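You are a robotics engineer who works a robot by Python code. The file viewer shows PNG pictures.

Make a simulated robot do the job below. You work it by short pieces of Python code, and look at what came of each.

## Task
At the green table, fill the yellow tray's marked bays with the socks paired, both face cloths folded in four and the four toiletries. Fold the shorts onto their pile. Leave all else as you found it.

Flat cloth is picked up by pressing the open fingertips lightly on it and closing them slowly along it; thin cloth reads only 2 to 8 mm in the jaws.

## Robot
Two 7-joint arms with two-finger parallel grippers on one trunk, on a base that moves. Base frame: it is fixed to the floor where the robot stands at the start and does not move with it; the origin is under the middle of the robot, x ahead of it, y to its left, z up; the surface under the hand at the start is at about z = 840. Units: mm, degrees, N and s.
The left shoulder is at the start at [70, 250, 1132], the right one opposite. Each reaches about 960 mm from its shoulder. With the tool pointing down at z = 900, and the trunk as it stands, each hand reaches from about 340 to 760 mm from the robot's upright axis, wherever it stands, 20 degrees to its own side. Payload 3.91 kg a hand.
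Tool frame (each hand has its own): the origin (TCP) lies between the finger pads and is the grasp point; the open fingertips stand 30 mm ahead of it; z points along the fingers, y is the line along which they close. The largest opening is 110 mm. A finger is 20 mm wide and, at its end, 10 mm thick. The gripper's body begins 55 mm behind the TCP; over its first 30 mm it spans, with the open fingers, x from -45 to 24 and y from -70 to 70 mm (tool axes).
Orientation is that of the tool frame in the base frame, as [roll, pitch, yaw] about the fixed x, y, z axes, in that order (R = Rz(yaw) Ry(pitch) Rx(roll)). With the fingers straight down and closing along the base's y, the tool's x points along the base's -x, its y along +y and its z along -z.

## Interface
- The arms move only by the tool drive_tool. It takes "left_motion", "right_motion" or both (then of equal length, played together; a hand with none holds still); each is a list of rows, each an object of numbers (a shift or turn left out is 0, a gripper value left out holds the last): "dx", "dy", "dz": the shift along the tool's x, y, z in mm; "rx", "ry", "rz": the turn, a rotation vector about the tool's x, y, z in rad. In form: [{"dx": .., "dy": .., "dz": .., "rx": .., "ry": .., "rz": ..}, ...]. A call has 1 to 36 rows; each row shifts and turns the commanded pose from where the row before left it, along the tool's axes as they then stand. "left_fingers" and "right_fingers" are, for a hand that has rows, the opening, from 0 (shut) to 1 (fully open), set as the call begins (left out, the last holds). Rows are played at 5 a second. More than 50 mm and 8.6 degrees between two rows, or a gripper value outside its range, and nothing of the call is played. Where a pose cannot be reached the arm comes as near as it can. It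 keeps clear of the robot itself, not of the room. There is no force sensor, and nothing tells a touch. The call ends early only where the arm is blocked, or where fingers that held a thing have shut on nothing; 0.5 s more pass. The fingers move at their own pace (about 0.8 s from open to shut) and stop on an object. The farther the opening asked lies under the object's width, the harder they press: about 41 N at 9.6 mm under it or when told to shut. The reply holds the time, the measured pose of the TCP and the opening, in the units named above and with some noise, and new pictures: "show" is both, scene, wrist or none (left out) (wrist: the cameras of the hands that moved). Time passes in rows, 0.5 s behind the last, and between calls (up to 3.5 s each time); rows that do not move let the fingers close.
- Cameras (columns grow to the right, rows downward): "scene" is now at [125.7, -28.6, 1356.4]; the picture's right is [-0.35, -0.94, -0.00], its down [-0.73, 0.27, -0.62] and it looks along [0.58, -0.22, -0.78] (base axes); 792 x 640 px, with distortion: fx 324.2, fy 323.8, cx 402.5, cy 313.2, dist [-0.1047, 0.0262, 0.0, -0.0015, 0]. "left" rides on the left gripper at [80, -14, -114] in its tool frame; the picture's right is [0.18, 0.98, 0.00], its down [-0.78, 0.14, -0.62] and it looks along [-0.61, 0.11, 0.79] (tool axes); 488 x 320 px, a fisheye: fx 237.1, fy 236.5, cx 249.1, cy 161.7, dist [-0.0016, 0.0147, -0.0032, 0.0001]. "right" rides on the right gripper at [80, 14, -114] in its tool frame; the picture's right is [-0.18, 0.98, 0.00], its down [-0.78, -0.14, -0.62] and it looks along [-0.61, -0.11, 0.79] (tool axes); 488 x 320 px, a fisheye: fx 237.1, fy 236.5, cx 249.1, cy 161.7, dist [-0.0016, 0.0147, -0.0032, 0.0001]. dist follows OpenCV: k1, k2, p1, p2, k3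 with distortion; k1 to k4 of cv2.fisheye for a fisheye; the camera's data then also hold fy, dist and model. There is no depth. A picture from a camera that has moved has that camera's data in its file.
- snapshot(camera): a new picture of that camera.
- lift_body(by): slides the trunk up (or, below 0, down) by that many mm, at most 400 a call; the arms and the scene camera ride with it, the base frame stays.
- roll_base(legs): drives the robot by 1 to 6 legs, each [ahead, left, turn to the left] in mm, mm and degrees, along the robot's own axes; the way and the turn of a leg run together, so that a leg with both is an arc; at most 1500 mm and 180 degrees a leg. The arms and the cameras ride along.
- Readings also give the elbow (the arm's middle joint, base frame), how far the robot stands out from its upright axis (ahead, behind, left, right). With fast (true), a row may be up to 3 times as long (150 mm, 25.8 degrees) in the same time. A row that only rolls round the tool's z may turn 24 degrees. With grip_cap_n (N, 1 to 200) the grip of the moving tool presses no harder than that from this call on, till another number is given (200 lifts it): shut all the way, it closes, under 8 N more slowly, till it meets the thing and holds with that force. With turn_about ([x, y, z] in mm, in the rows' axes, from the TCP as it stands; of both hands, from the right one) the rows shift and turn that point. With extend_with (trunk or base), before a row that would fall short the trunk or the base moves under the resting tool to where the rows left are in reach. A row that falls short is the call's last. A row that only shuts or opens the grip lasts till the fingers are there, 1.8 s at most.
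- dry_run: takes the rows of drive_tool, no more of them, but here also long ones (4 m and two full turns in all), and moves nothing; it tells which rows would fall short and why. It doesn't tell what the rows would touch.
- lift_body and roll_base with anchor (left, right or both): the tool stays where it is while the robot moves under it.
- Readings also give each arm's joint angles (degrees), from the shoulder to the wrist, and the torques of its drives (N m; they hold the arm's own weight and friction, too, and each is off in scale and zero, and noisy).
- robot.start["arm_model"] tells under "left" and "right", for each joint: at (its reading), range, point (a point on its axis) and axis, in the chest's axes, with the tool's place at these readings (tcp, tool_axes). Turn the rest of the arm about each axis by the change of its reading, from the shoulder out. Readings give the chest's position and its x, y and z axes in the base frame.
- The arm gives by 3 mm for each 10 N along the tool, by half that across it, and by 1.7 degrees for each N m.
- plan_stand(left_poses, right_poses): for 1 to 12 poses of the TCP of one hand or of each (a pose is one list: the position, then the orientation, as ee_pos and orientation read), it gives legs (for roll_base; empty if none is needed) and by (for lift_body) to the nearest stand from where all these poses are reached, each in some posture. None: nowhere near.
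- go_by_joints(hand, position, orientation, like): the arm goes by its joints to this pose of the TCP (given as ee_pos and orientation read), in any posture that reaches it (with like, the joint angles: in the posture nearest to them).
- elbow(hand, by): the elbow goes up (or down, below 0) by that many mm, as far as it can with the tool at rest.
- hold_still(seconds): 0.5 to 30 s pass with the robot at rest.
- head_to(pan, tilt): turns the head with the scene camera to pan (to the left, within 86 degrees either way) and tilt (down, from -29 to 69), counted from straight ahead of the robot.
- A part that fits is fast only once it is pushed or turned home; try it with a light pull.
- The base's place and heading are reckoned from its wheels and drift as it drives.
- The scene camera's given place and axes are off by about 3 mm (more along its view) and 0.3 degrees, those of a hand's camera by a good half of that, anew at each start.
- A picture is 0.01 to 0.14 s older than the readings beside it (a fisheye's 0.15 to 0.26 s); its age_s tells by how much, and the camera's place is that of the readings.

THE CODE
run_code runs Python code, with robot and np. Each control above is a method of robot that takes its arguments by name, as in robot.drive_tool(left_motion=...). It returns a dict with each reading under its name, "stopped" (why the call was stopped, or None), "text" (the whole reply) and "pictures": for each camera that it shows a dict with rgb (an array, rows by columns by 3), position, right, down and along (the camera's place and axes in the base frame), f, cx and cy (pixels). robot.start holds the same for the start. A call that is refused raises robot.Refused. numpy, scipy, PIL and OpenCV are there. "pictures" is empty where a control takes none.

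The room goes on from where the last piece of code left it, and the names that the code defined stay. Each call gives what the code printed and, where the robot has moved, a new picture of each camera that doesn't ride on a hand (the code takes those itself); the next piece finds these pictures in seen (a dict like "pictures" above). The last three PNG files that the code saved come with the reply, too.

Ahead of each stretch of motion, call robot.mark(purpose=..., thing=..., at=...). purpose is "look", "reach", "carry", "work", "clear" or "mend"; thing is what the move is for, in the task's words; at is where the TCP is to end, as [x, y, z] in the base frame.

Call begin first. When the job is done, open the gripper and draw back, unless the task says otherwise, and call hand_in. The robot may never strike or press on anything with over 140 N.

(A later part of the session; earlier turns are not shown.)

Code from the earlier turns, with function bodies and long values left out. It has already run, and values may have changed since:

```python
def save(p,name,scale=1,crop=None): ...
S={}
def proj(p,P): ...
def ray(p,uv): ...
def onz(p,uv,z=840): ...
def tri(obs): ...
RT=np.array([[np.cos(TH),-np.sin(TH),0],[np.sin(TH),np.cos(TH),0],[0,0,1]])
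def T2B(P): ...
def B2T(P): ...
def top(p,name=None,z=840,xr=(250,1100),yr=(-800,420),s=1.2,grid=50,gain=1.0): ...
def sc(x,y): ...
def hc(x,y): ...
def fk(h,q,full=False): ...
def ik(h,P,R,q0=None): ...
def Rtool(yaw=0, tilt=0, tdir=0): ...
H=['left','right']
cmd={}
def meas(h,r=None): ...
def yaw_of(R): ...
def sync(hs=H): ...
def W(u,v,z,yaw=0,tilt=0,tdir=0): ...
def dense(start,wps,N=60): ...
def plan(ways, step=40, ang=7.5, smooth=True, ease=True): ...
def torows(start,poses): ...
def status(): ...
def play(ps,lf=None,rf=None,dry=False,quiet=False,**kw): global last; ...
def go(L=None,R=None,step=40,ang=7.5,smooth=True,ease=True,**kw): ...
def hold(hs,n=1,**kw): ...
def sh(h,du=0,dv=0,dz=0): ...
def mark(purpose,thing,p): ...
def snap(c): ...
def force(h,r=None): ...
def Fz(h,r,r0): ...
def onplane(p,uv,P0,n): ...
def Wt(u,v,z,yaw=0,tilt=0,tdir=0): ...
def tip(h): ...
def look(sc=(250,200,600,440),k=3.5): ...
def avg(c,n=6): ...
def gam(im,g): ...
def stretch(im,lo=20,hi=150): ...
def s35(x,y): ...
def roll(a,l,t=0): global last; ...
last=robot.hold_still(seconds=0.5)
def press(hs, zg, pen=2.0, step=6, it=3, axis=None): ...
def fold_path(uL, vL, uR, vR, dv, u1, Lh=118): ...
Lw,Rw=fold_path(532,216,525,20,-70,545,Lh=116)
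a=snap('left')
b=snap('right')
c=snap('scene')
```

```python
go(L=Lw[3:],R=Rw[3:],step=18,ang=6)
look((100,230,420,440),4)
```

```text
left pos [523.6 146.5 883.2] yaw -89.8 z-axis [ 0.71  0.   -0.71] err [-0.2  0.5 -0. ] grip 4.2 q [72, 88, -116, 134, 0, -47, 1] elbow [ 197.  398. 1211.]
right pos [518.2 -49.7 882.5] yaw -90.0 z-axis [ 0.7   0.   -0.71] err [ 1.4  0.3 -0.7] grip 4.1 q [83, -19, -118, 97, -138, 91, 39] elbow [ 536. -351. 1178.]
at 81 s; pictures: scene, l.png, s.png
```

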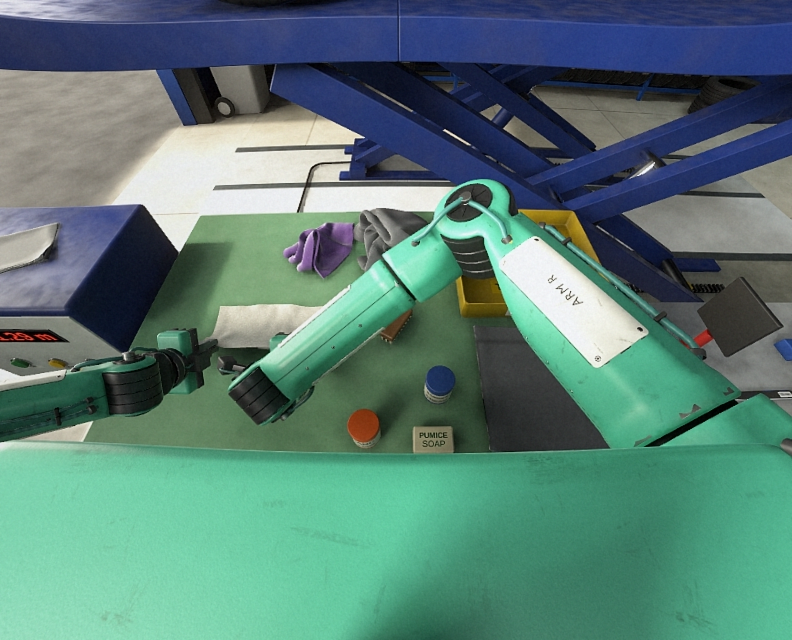

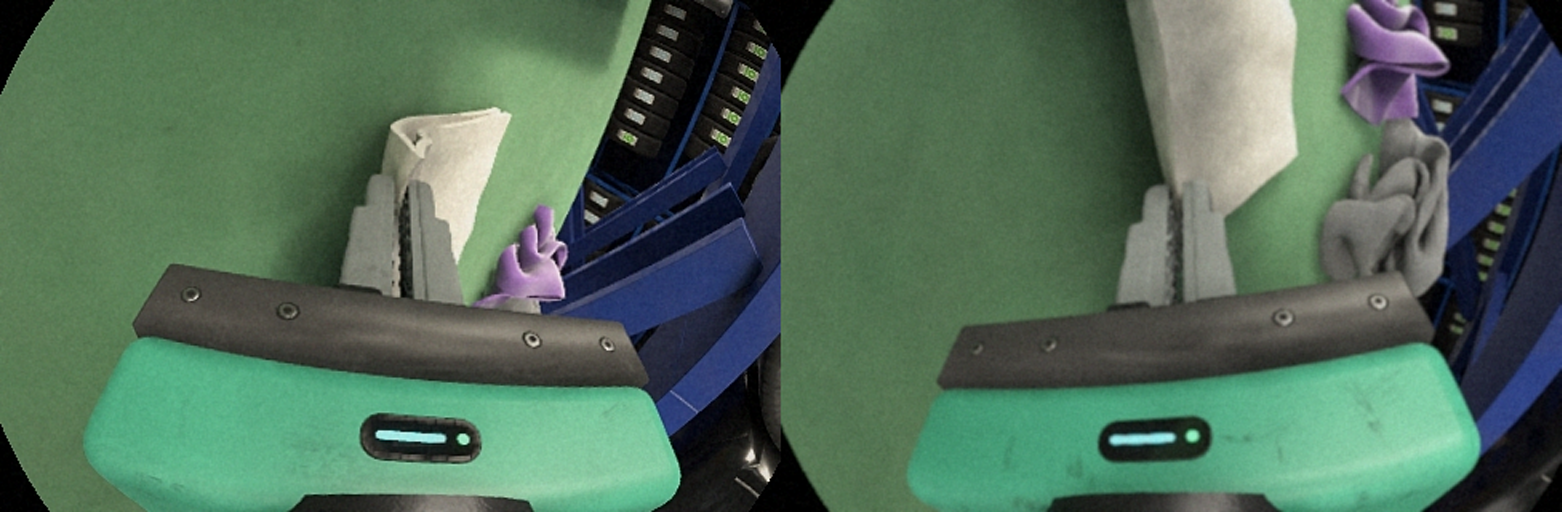

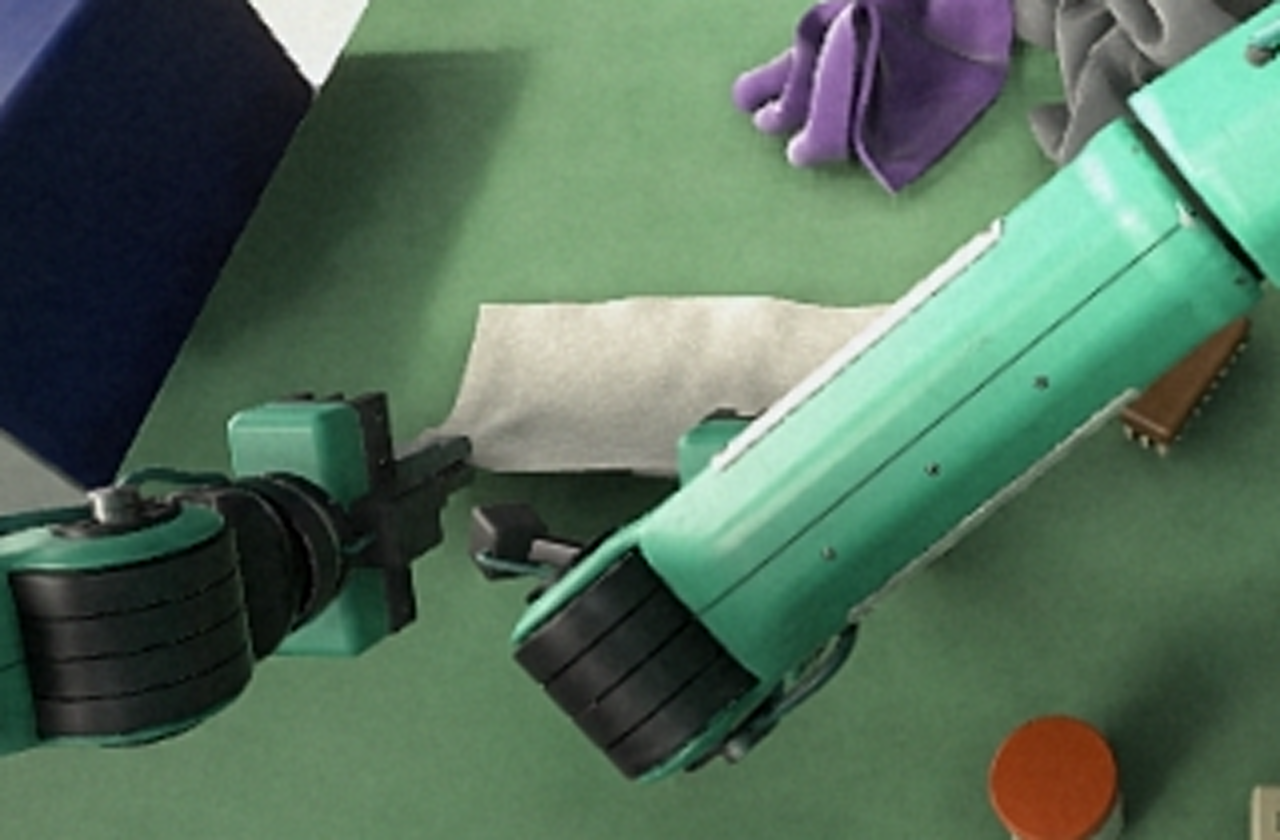

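```python
mark('clear','white face cloth',[520,50,930])
Lw=[sh('left',-14,0,4),sh('left',-34,0,20),Wt(505,165,915,-85,30),Wt(500,230,975,-60,10),Wt(510,270,1000,-45,0)]
Rw=[sh('right',-14,0,4),sh('right',-34,0,20),Wt(505,-45,915,-85,30),Wt(550,-5,940,-40,10),Wt(590,45,925,0,0)]
go(L=Lw,R=Rw,step=30,dry=True)
hold(H,1,lf=20,rf=20,quiet=True)
go(L=Lw,R=Rw,step=30)
look((100,230,420,440),4)
a=top(S['right'],xr=(480,720),yr=(-130,220),s=2.2,z=844);b=top(S['scene'],xr=(480,720),yr=(-130,220),s=2.2,z=844)
save(np.hstack([a,b]),'r.png')
```

```text
17 rows: every row is in reach
left pos [ 510.3  271.4 1030. ] yaw -45.1 z-axis [-0. -0. -1.] err [0.3 1.4 0. ] grip 20.2 q [83, 94, -84, 118, 90, -88, -21] elbow [ 160.  399. 1234.]
right pos [590.9  44.  954.8] yaw -0.9 z-axis [ 0.  0. -1.] err [ 0.9 -1.  -0.2] grip 20.1 q [78, -23, -90, 60, -102, 88, -96] elbow [ 522. -325. 1159.]
at 85 s; pictures: scene, l.png, s.png, r.png
```

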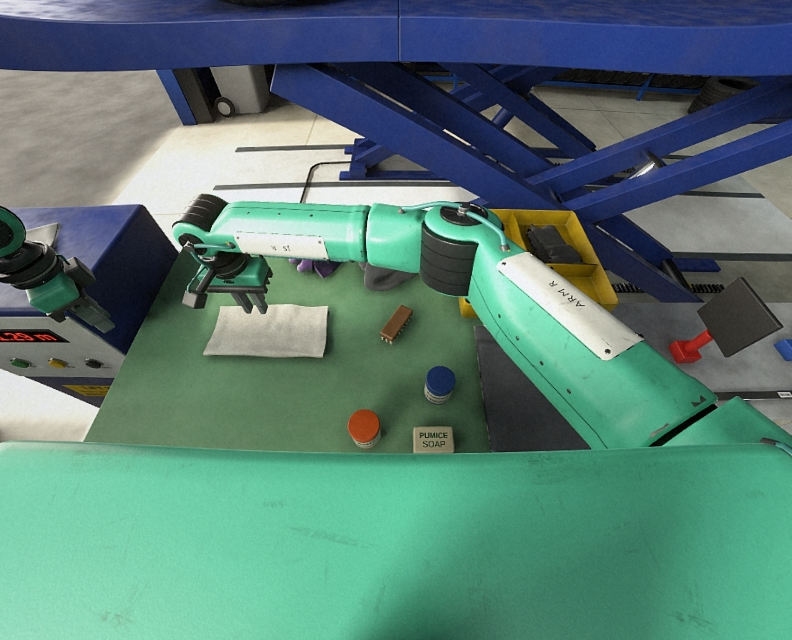

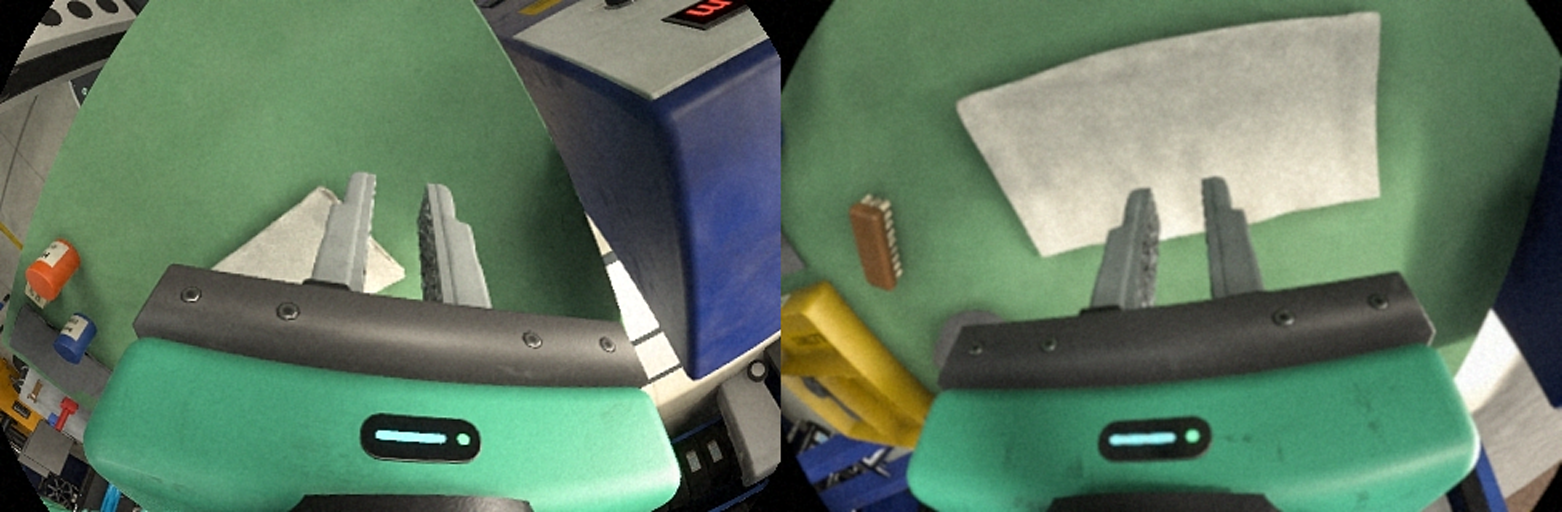

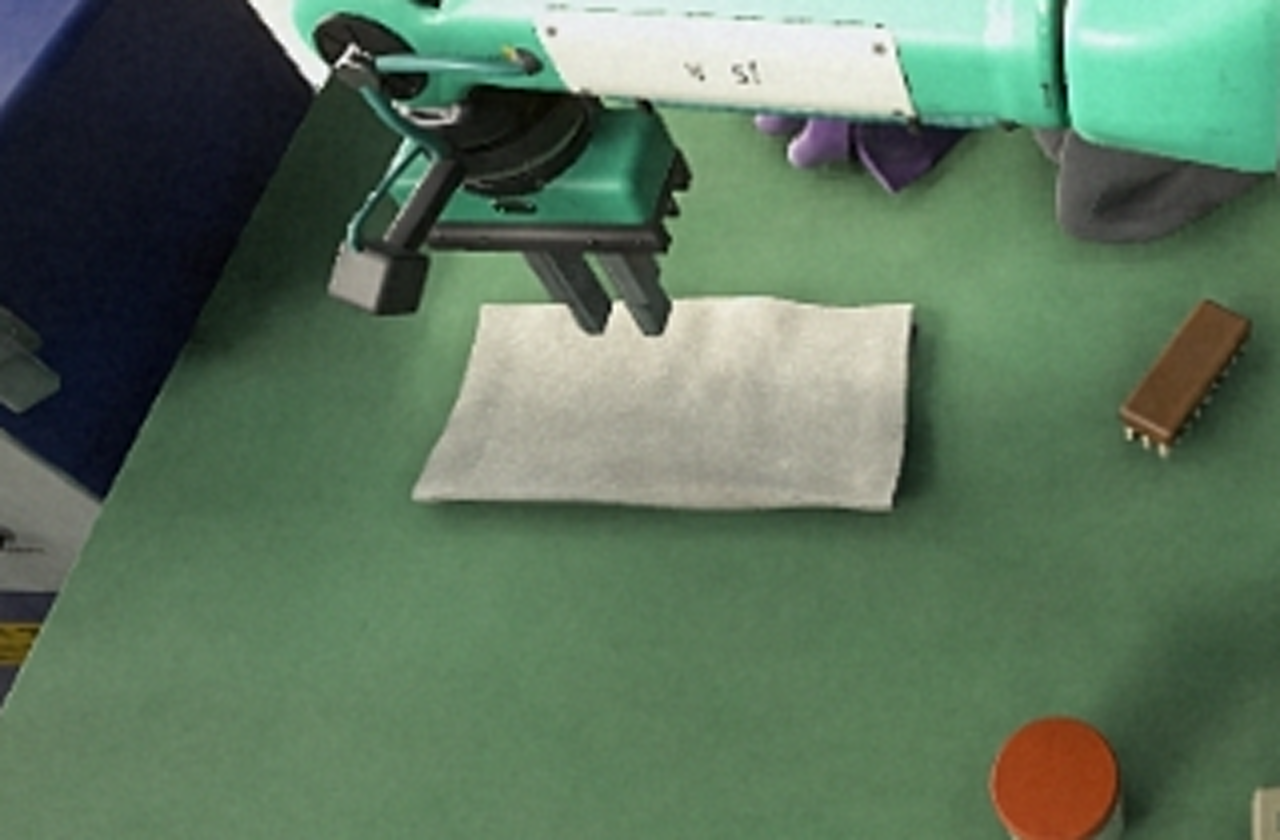

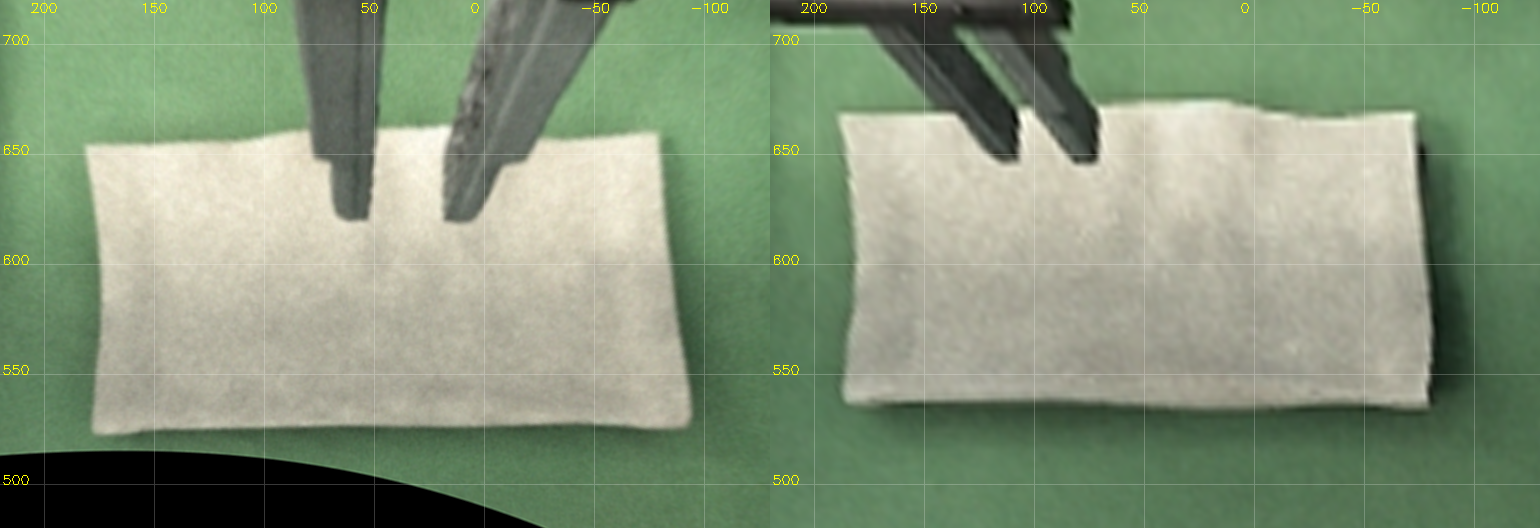

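```python
mark('reach','white face cloth, second fold line',[590,46,874])
if go(R=[W(590,46,886,1)],dry=True): go(R=[W(590,46,886,1)],rf=48,step=30,quiet=True)
press(['right'],{'right':874.5},pen=2.4)
hold(['right'],1,rf=0,grip_cap_n=7.5)
look((100,230,420,440),4)
```

```text
2 rows: right hand would fall short: row 1, 2 (row 1: joint 2 at its end (1 is at the shoulder); short by 20.0 mm and 0.0 degrees; the last pose is in reach with the trunk moved by -100.0 mm; with extend_with the robot looks for a place from which the rows are in reach)
STOPPED None ['right hand out of reach, approached as far as the arm can: row 5 (row 5: joint 2 at its end (1 is at the shoulder); short by 6.0 mm and 0.0 degrees)']
left pos [ 510.2  271.7 1030.2] yaw -45.1 z-axis [-0. -0. -1.] err [0.2 1.7 0.2] grip 20.2 q [83, 94, -84, 118, 90, -88, -21] elbow [ 160.  399. 1234.]
right pos [591.   42.  931.8] yaw -1.0 z-axis [ 0.  0. -1.] err [0. 0. 0.] grip 20.1 q [74, -23, -88, 59, -107, 89, -97] elbow [ 516. -325. 1133.]
Traceback (most recent call last):
  File "code38", line 4, in <module>
    press(['right'],{'right':874.5},pen=2.4)
    ~~~~~^^^^^^^^^^^^^^^^^^^^^^^^^^^^^^^^^^^
  File "code30", line 8, in press
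    play(plan(ways,step=step,ease=False),quiet=True)
    ~~~~^^^^^^^^^^^^^^^^^^^^^^^^^^^^^^^^^^^^^^^^^^^^
  File "code7", line 63, in play
    print('STOPPED',last['stopped'],[l for l in last['text'].split('\n') if 'short' in l]); sync(list(ps)); status(); raise RuntimeError('stopped')
                                                                                                                      ^^^^^^^^^^^^^^^^^^^^^^^^^^^^^
RuntimeError: stopped
at 87 s; pictures: scene
```

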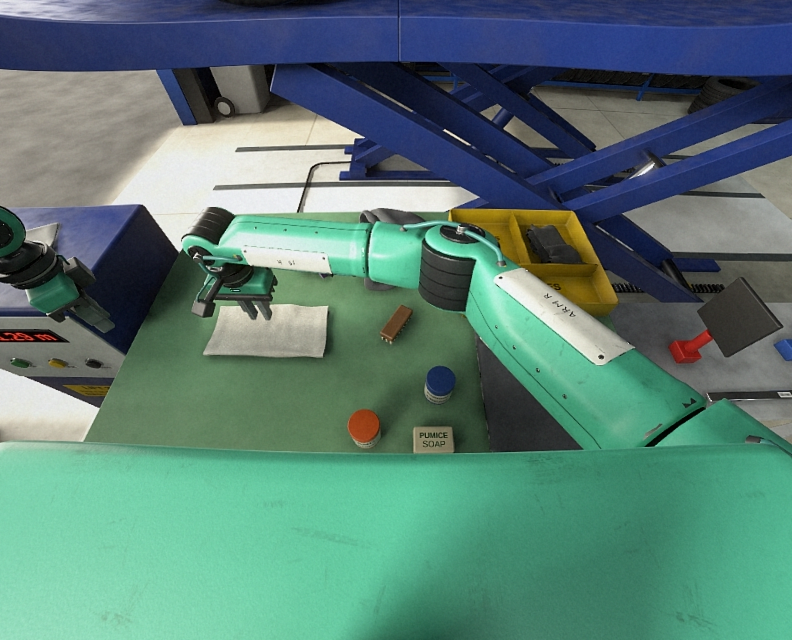

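```python
def chest_local(w):
    c=B2T(last['chest position']); Rc=RT.T@np.array(last['chest axes']).T
    return Rc.T@(w[0]-c),Rc.T@w[1]
w=W(590,46,872,1)
for q1 in [74,85,95,105]:
    q0=np.array(last['right_joint angles']);q0[0]=q1;q0[2]=-88-(q1-74)*2
    q,e=ik('right',*chest_local(w),q0); print(q.round(),round(e,1),fk('right',q,True)[2][3].round())
print(robot.dry_run(right_motion=torows(cmd['right'],[W(590,46,872,1)]))['text'])
print(ik('left',*chest_local(W(590,52,872,1)),last['left_joint angles']))
```

```text
[  68.  -20.  -90.   60. -112.   83. -100.] 17.5 [ 409.  -93. -135.]
[  68.  -20.  -90.   60. -112.   83. -100.] 17.5 [ 409.  -93. -135.]
[  68.  -20.  -90.   60. -112.   83. -100.] 17.5 [ 409.  -93. -135.]
[  68.  -20.  -90.   60. -112.   83. -100.] 17.5 [ 409.  -93. -135.]
right hand would fall short: row 1 (row 1: joint 2 at its end (1 is at the shoulder); short by 49.0 mm and 2.0 degrees; no clear posture reaches the last pose from here; it does with the base 71.0 mm ahead and 71.0 to the left; it does with the tool turned by [14.0, 6.0, 0.0] degrees about the base axes; with extend_with the robot looks for a place from which the rows are in reach)
(array([ 66.13495172,  59.343533  , -87.30939795, 113.30951244,
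        71.42662362, -78.79563865,  56.38228784]), np.float64(0.0034972048116540077))
at 87 s; pictures: scene
```

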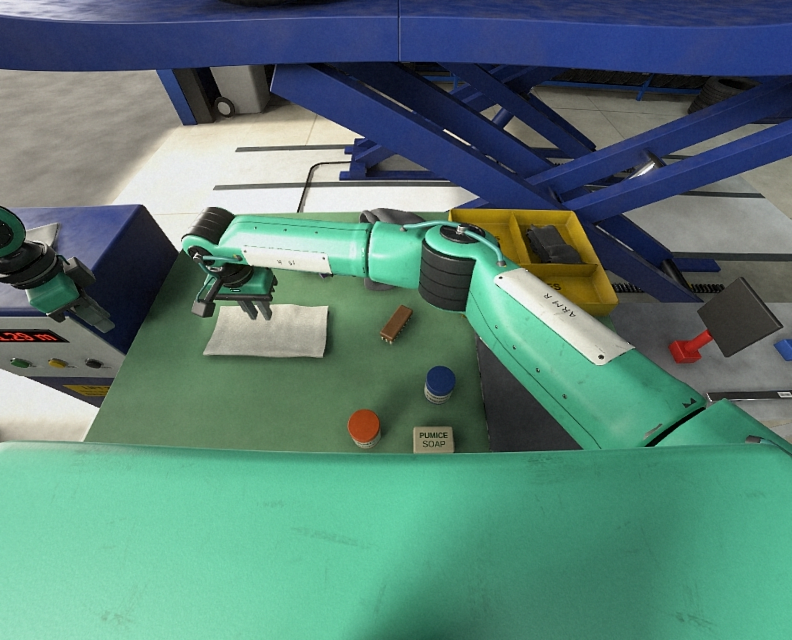

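```python
_go=go
def go(L=None,R=None,check=True,**kw):
    if kw.get('dry'): return _go(L,R,**kw)
    if check:
        ps=plan({h:w for h,w in (('left',L),('right',R)) if w is not None},kw.get('step',40),kw.get('ang',7.5),kw.get('smooth',True),kw.get('ease',True))
        n=len(next(iter(ps.values())));k=max(1,int(np.ceil(n/36))); idx=list(range(n-1,-1,-k))[::-1]
        r=robot.dry_run(**{h+'_motion':torows(cmd[h],[ps[h][i] for i in idx]) for h in ps})
        if 'every row is in reach' not in r['text']: raise RuntimeError('dry run: '+r['text'])
    return _go(L,R,**kw)
def roll(a,l,t=0,anchor=None):
    global last
    last=robot.roll_base(legs=[[a,l,t]],**({'anchor':anchor} if anchor else {})); sync()
    x=last['robot x, y, heading']; print('base',B2T([x[0],x[1],0]).round(1)[:2],round(x[2]+21.1,1),last['stopped'])
mark('reach','white face cloth, second fold line',[590,46,874])
roll(0,110,anchor='both'); status()
S['right']=snap('right');S['scene']=snap('scene')
a=top(S['right'],xr=(480,720),yr=(-130,220),s=2.2,z=846);b=top(S['scene'],xr=(480,720),yr=(-130,220),s=2.2,z=846)
save(np.hstack([a,b]),'r.png')
```

```text
base [  99.6 -144.5] 0.3 None
left pos [ 510.1  270.4 1030.4] yaw -45.1 z-axis [ 0. -0. -1.] err [0. 0. 0.] grip 20.2 q [81, 85, -82, 128, 89, -89, -2] elbow [ 221.  504. 1226.]
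right pos [591.2  39.9 931.9] yaw -1.0 z-axis [ 0.  0. -1.] err [0. 0. 0.] grip 20.1 q [73, -6, -87, 82, -108, 91, -92] elbow [ 548. -332. 1119.]
at 90 s; pictures: scene, r.png
```

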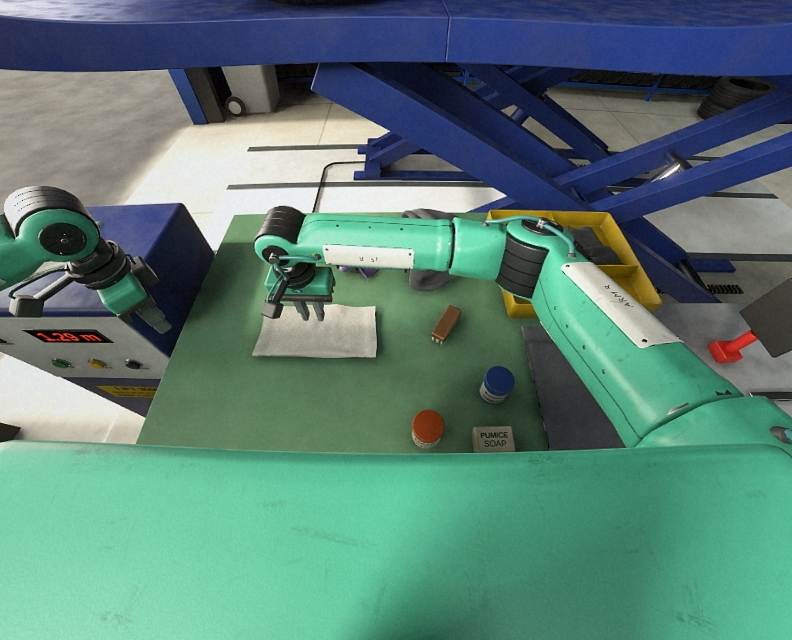

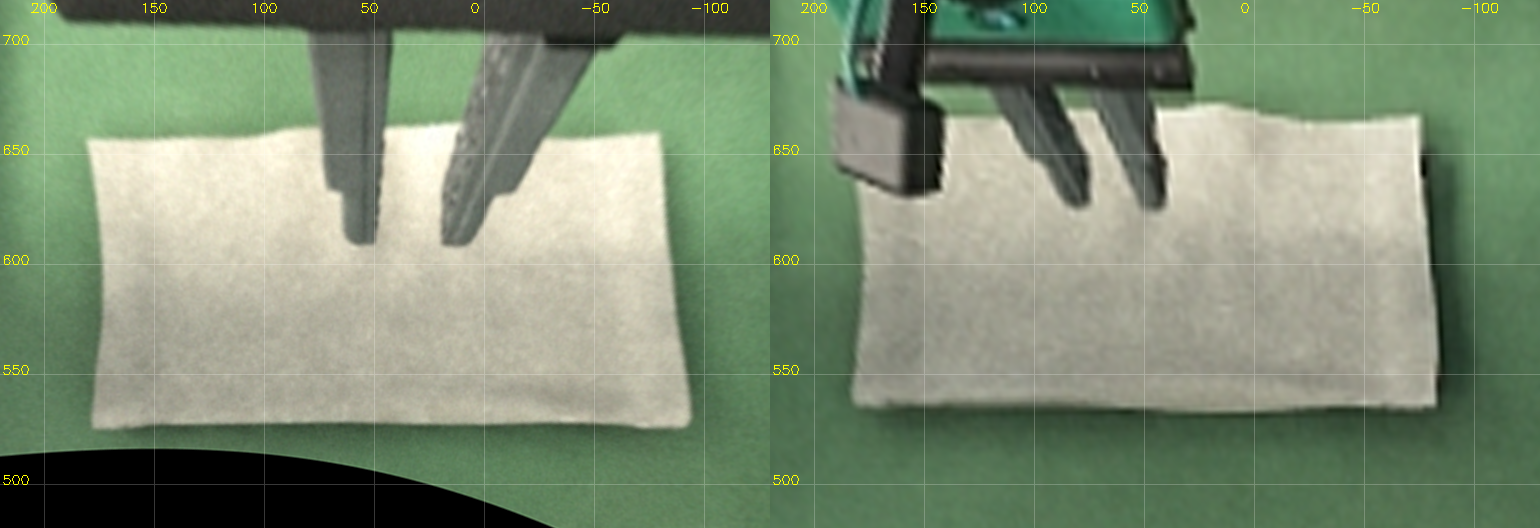

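```python
go(R=[W(592,46,884,0.5)],rf=48,step=25,quiet=True)
press(['right'],{'right':874},pen=2.4)
hold(['right'],1,rf=0,grip_cap_n=7.5)
look((150,230,470,440),4)
```

```text
right z 874.8 defl 3.2 F 6.2
left pos [ 509.6  270.5 1030.2] yaw -45.1 z-axis [ 0. -0. -1.] err [-0.5  0.1 -0.2] grip 20.2 q [81, 85, -82, 128, 89, -89, -2] elbow [ 220.  504. 1226.]
right pos [592.5  47.  874.6] yaw 0.4 z-axis [ 0.  0. -1.] err [0.5 1.  2.7] grip 13.0 q [70, -7, -91, 77, -110, 87, -96] elbow [ 538. -322. 1095.]
at 95 s; pictures: scene, l.png, s.png
```

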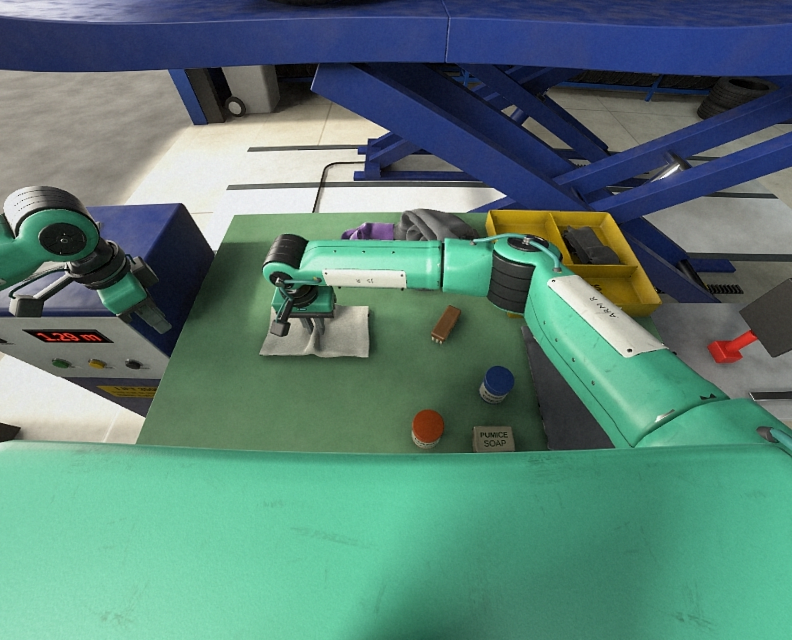

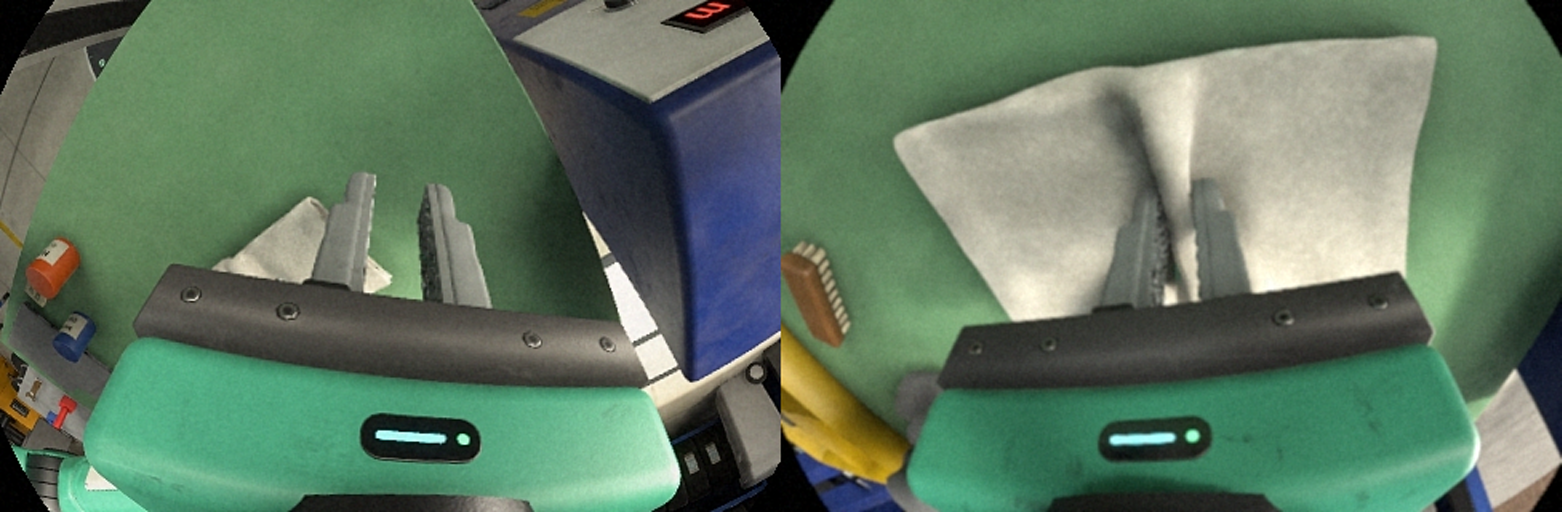

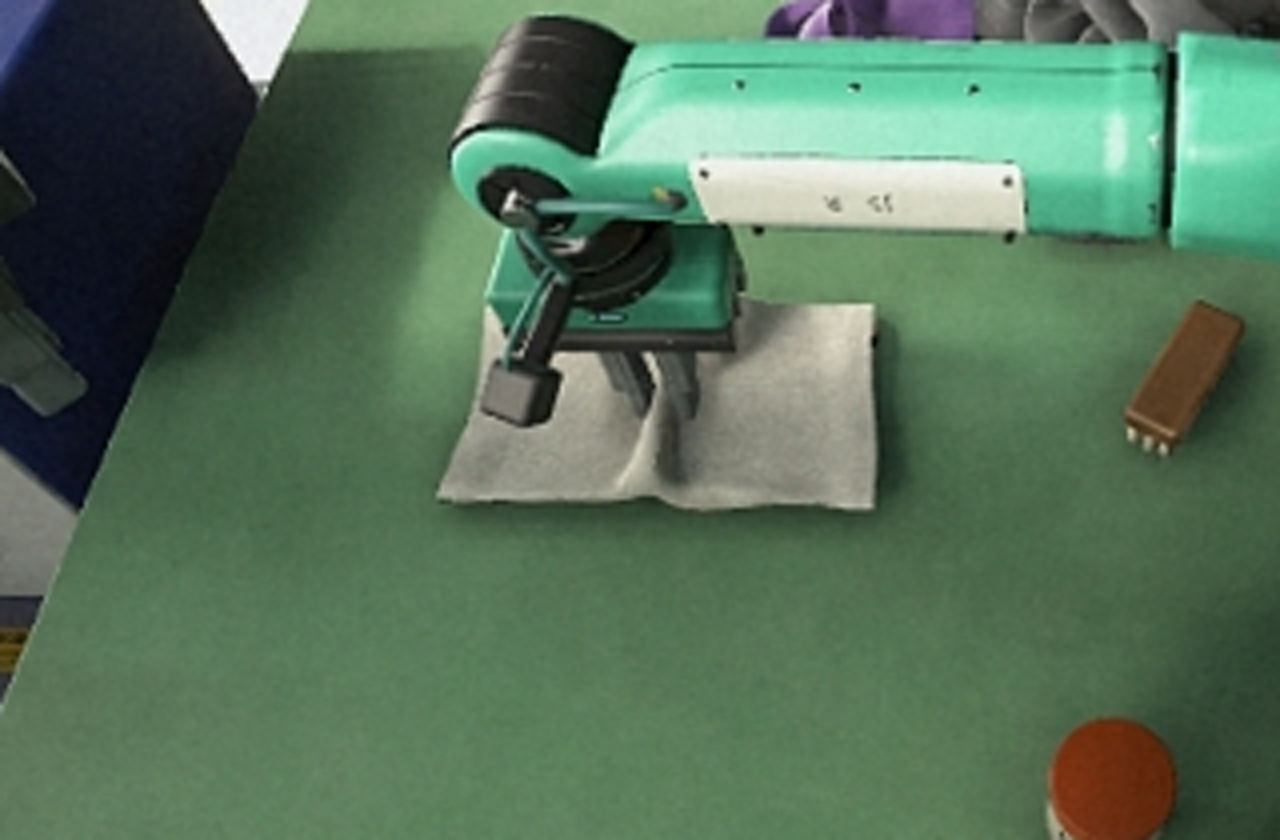

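```python
mark('work','white face cloth, second fold',[610,0,1020])
hold(['right'],1,grip_cap_n=35,quiet=True)
go(R=[W(592,46,970,0),W(615,-10,1030,-20)],step=28)
look((150,170,470,400),4)
```

```text
left pos [ 510.   270.5 1030. ] yaw -45.1 z-axis [-0. -0. -1.] err [-0.1  0.2 -0.4] grip 20.2 q [81, 85, -82, 128, 89, -89, -2] elbow [ 220.  505. 1226.]
right pos [ 615.3   -9.6 1030.3] yaw -20.1 z-axis [ 0.  0. -1.] err [0.3 0.4 0.3] grip 8.7 q [80, 1, -80, 88, -101, 99, -74] elbow [ 563. -375. 1164.]
at 97 s; pictures: scene, l.png, s.png
```

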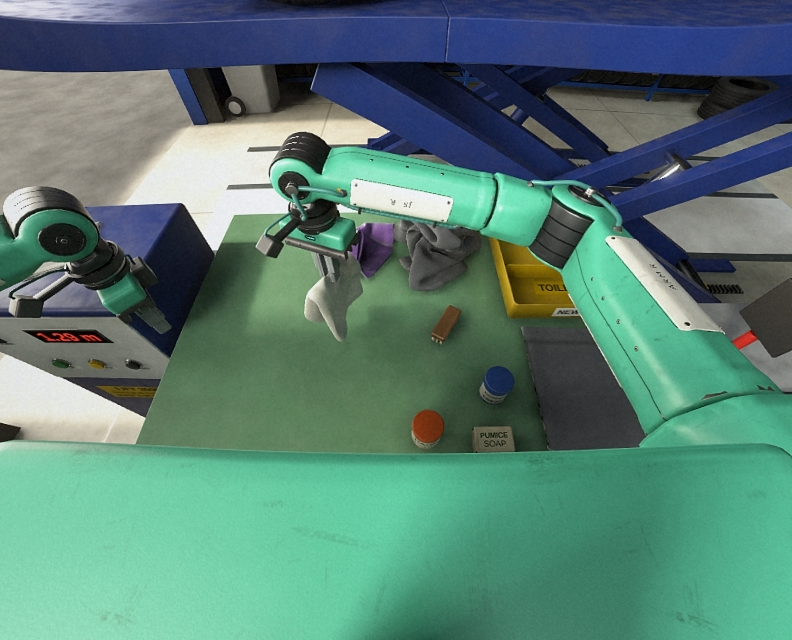

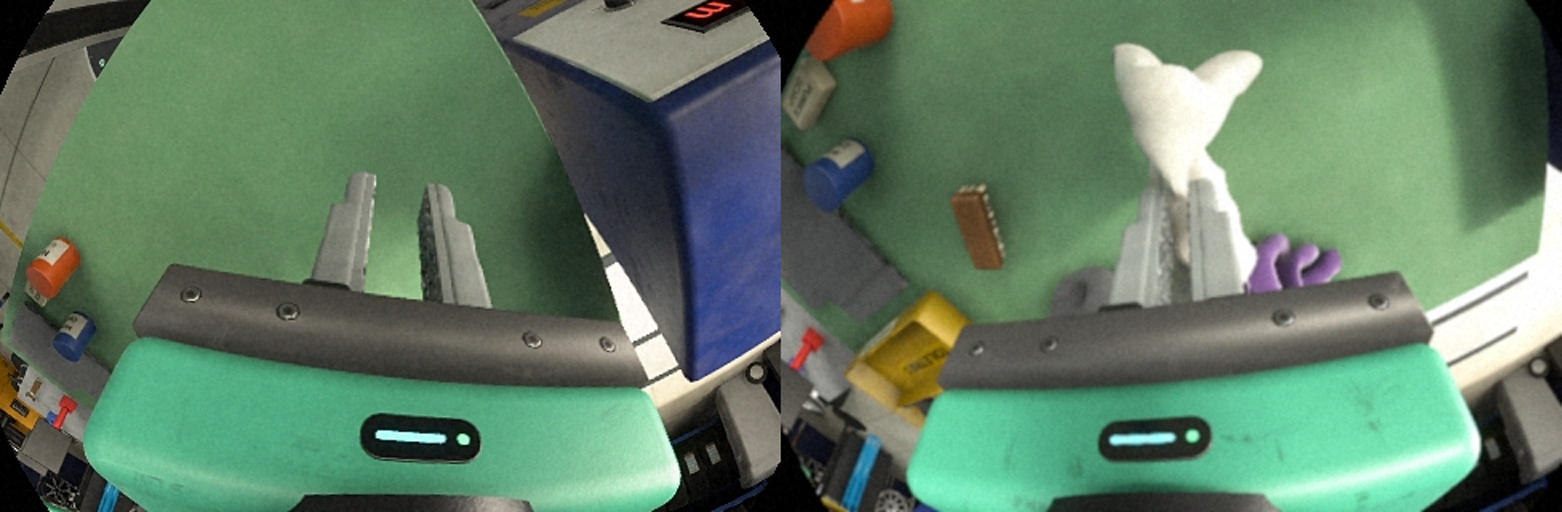

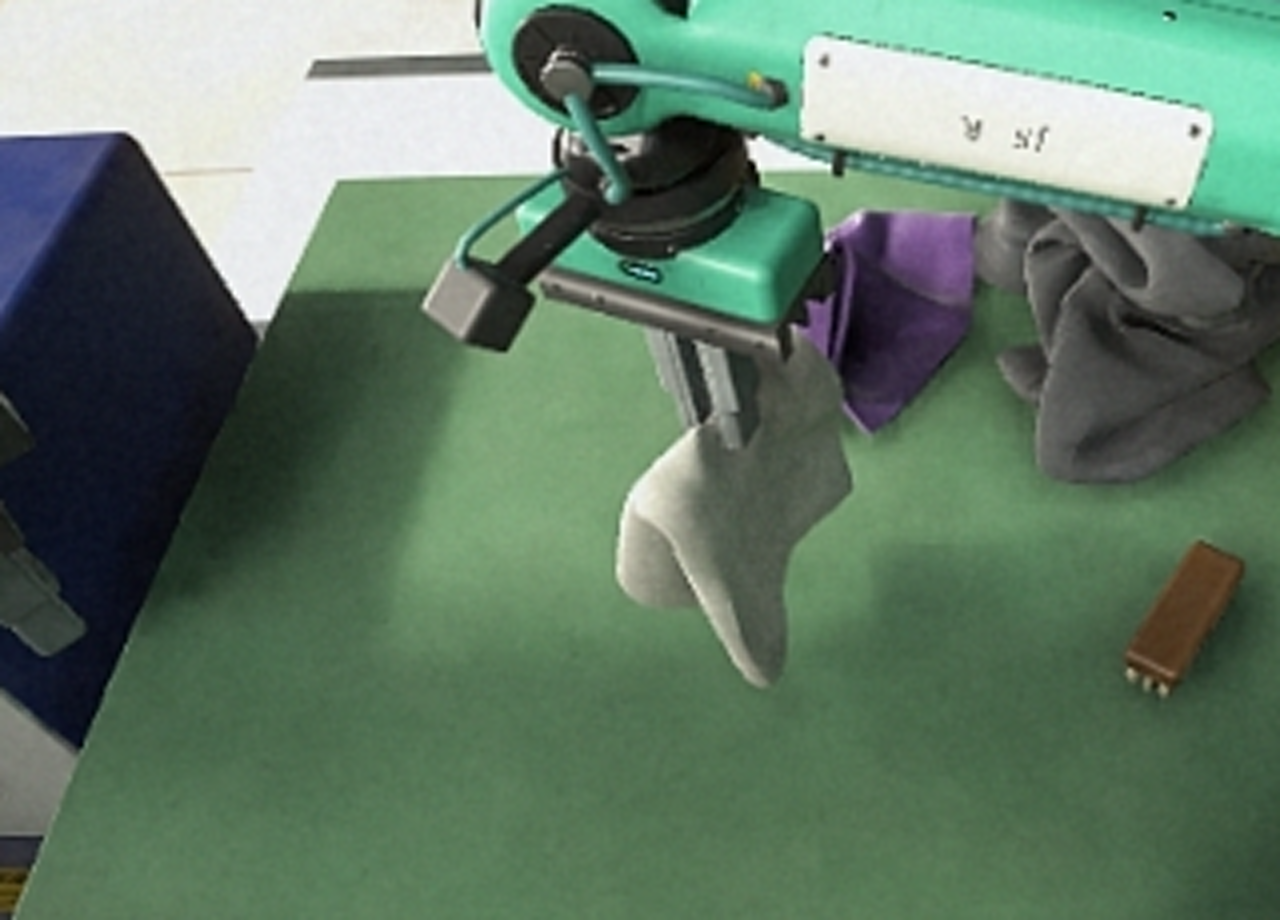

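```python
mark('carry','white face cloth to the CLOTHS bay',[860,-472,1040])
go(R=[Wt(690,-190,1060,-50,10),Wt(820,-420,1060,-85,25),Wt(880,-472,1015,-90,30)],step=36)
last=robot.hold_still(seconds=0.5)
look((450,130,700,340),5)
a=top(S['right'],xr=(720,1020),yr=(-620,-330),s=2.4,z=893);b=top(S['scene'],xr=(720,1020),yr=(-620,-330),s=2.4,z=893)
save(np.hstack([a,b]),'r.png')
```

```text
left pos [ 510.3  269.9 1030.5] yaw -45.1 z-axis [ 0. -0. -1.] err [ 0.2 -0.5  0.1] grip 20.2 q [81, 85, -82, 128, 89, -89, -3] elbow [ 219.  505. 1226.]
right pos [ 865.2 -471.7 1040.6] yaw -89.8 z-axis [ 0.5  -0.   -0.87] err [ 0.2  0.3 -0.4] grip 7.0 q [75, 46, -70, 83, -119, 73, -54] elbow [ 453. -666. 1162.]
at 103 s; pictures: scene, l.png, s.png, r.png
```

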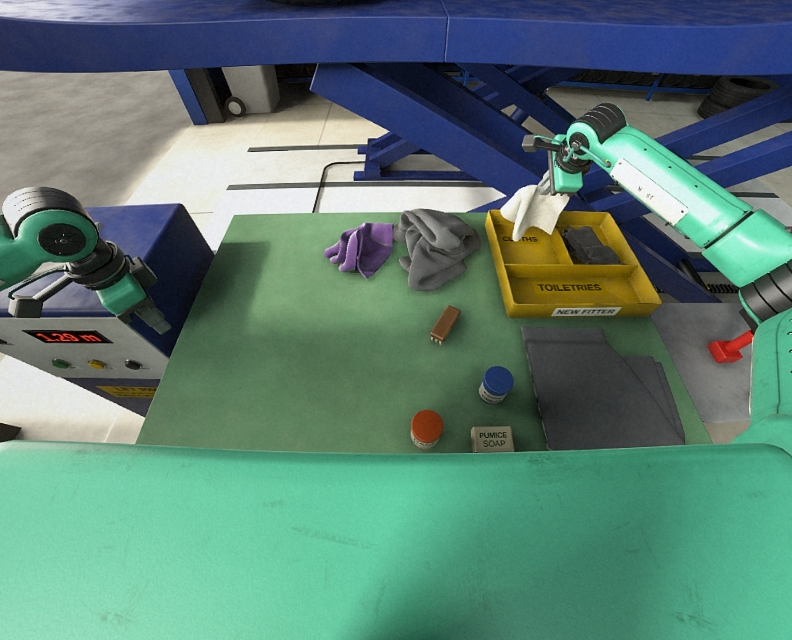

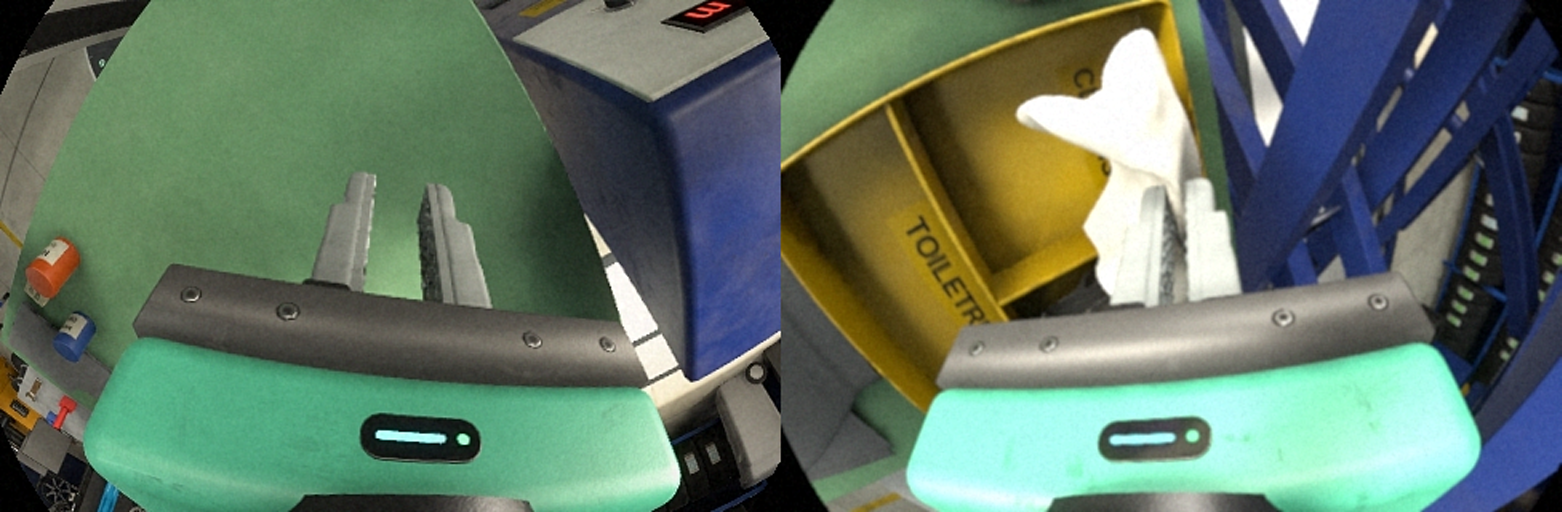

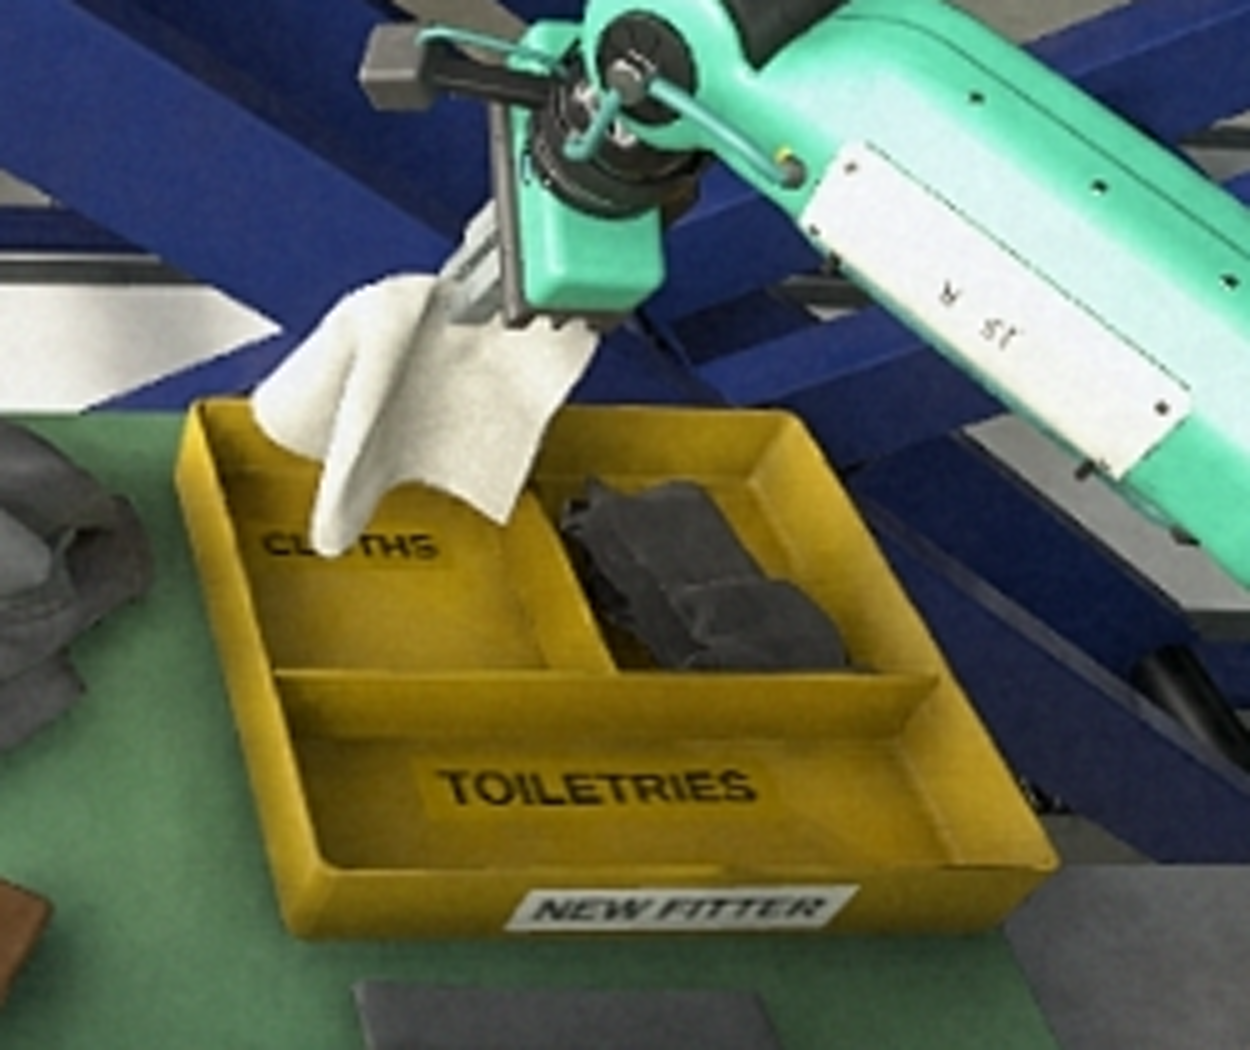

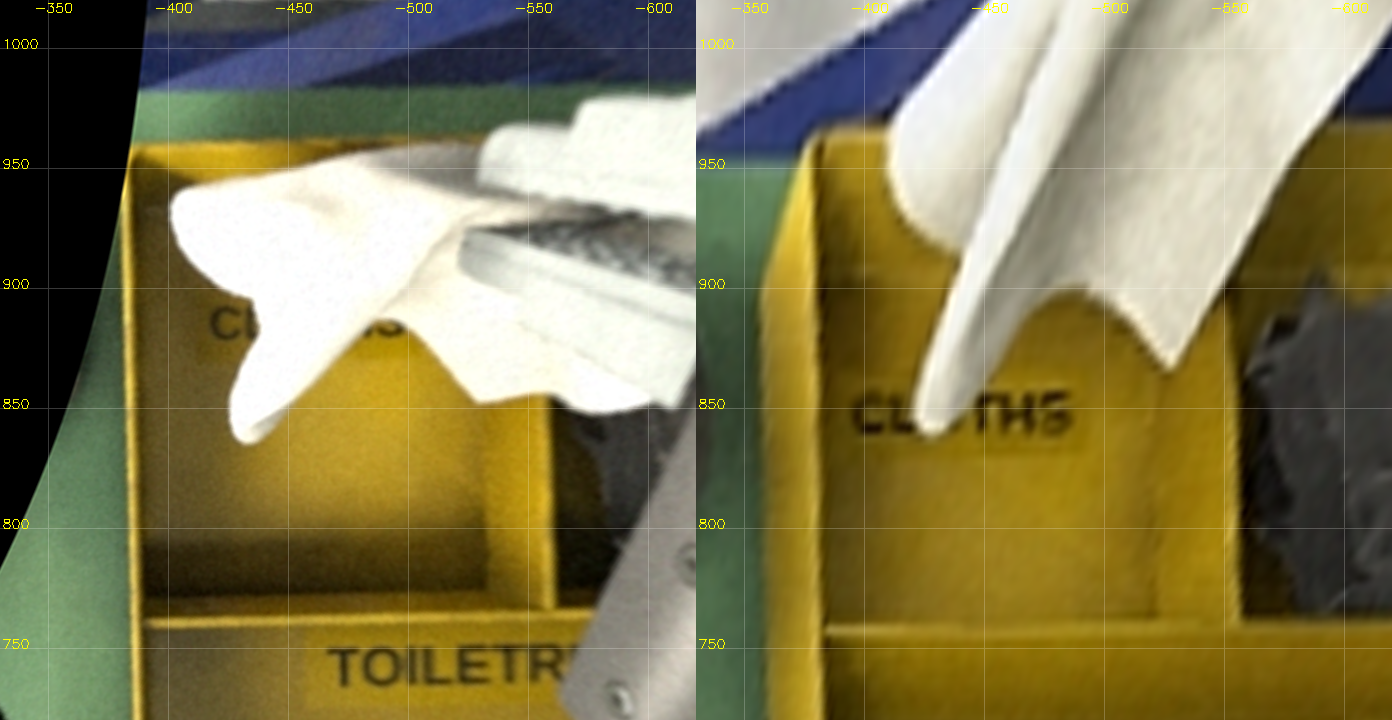

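```python
mark('carry','white face cloth into the CLOTHS bay',[800,-475,889])
Rw=[Wt(965,-475,1030,-90,32),Wt(1015,-475,1005,-90,34),Wt(1008,-475,972,-90,36),Wt(960,-475,950,-90,38),Wt(905,-475,915,-90,41),Wt(862,-475,888,-90,42),Wt(822,-475,870,-90,42)]
go(R=Rw,step=22)
look((450,150,700,340),5)
```

```text
left pos [ 509.9  269.6 1030.7] yaw -45.1 z-axis [ 0. -0. -1.] err [-0.2 -0.7  0.3] grip 20.2 q [81, 85, -82, 128, 89, -89, -3] elbow [ 219.  505. 1226.]
right pos [ 802.2 -474.3  892.3] yaw -89.8 z-axis [ 0.67 -0.   -0.74] err [0.3 0.7 0. ] grip 6.9 q [56, 53, -72, 96, -144, 53, -36] elbow [ 384. -700. 1093.]
at 107 s; pictures: scene, l.png, s.png
```

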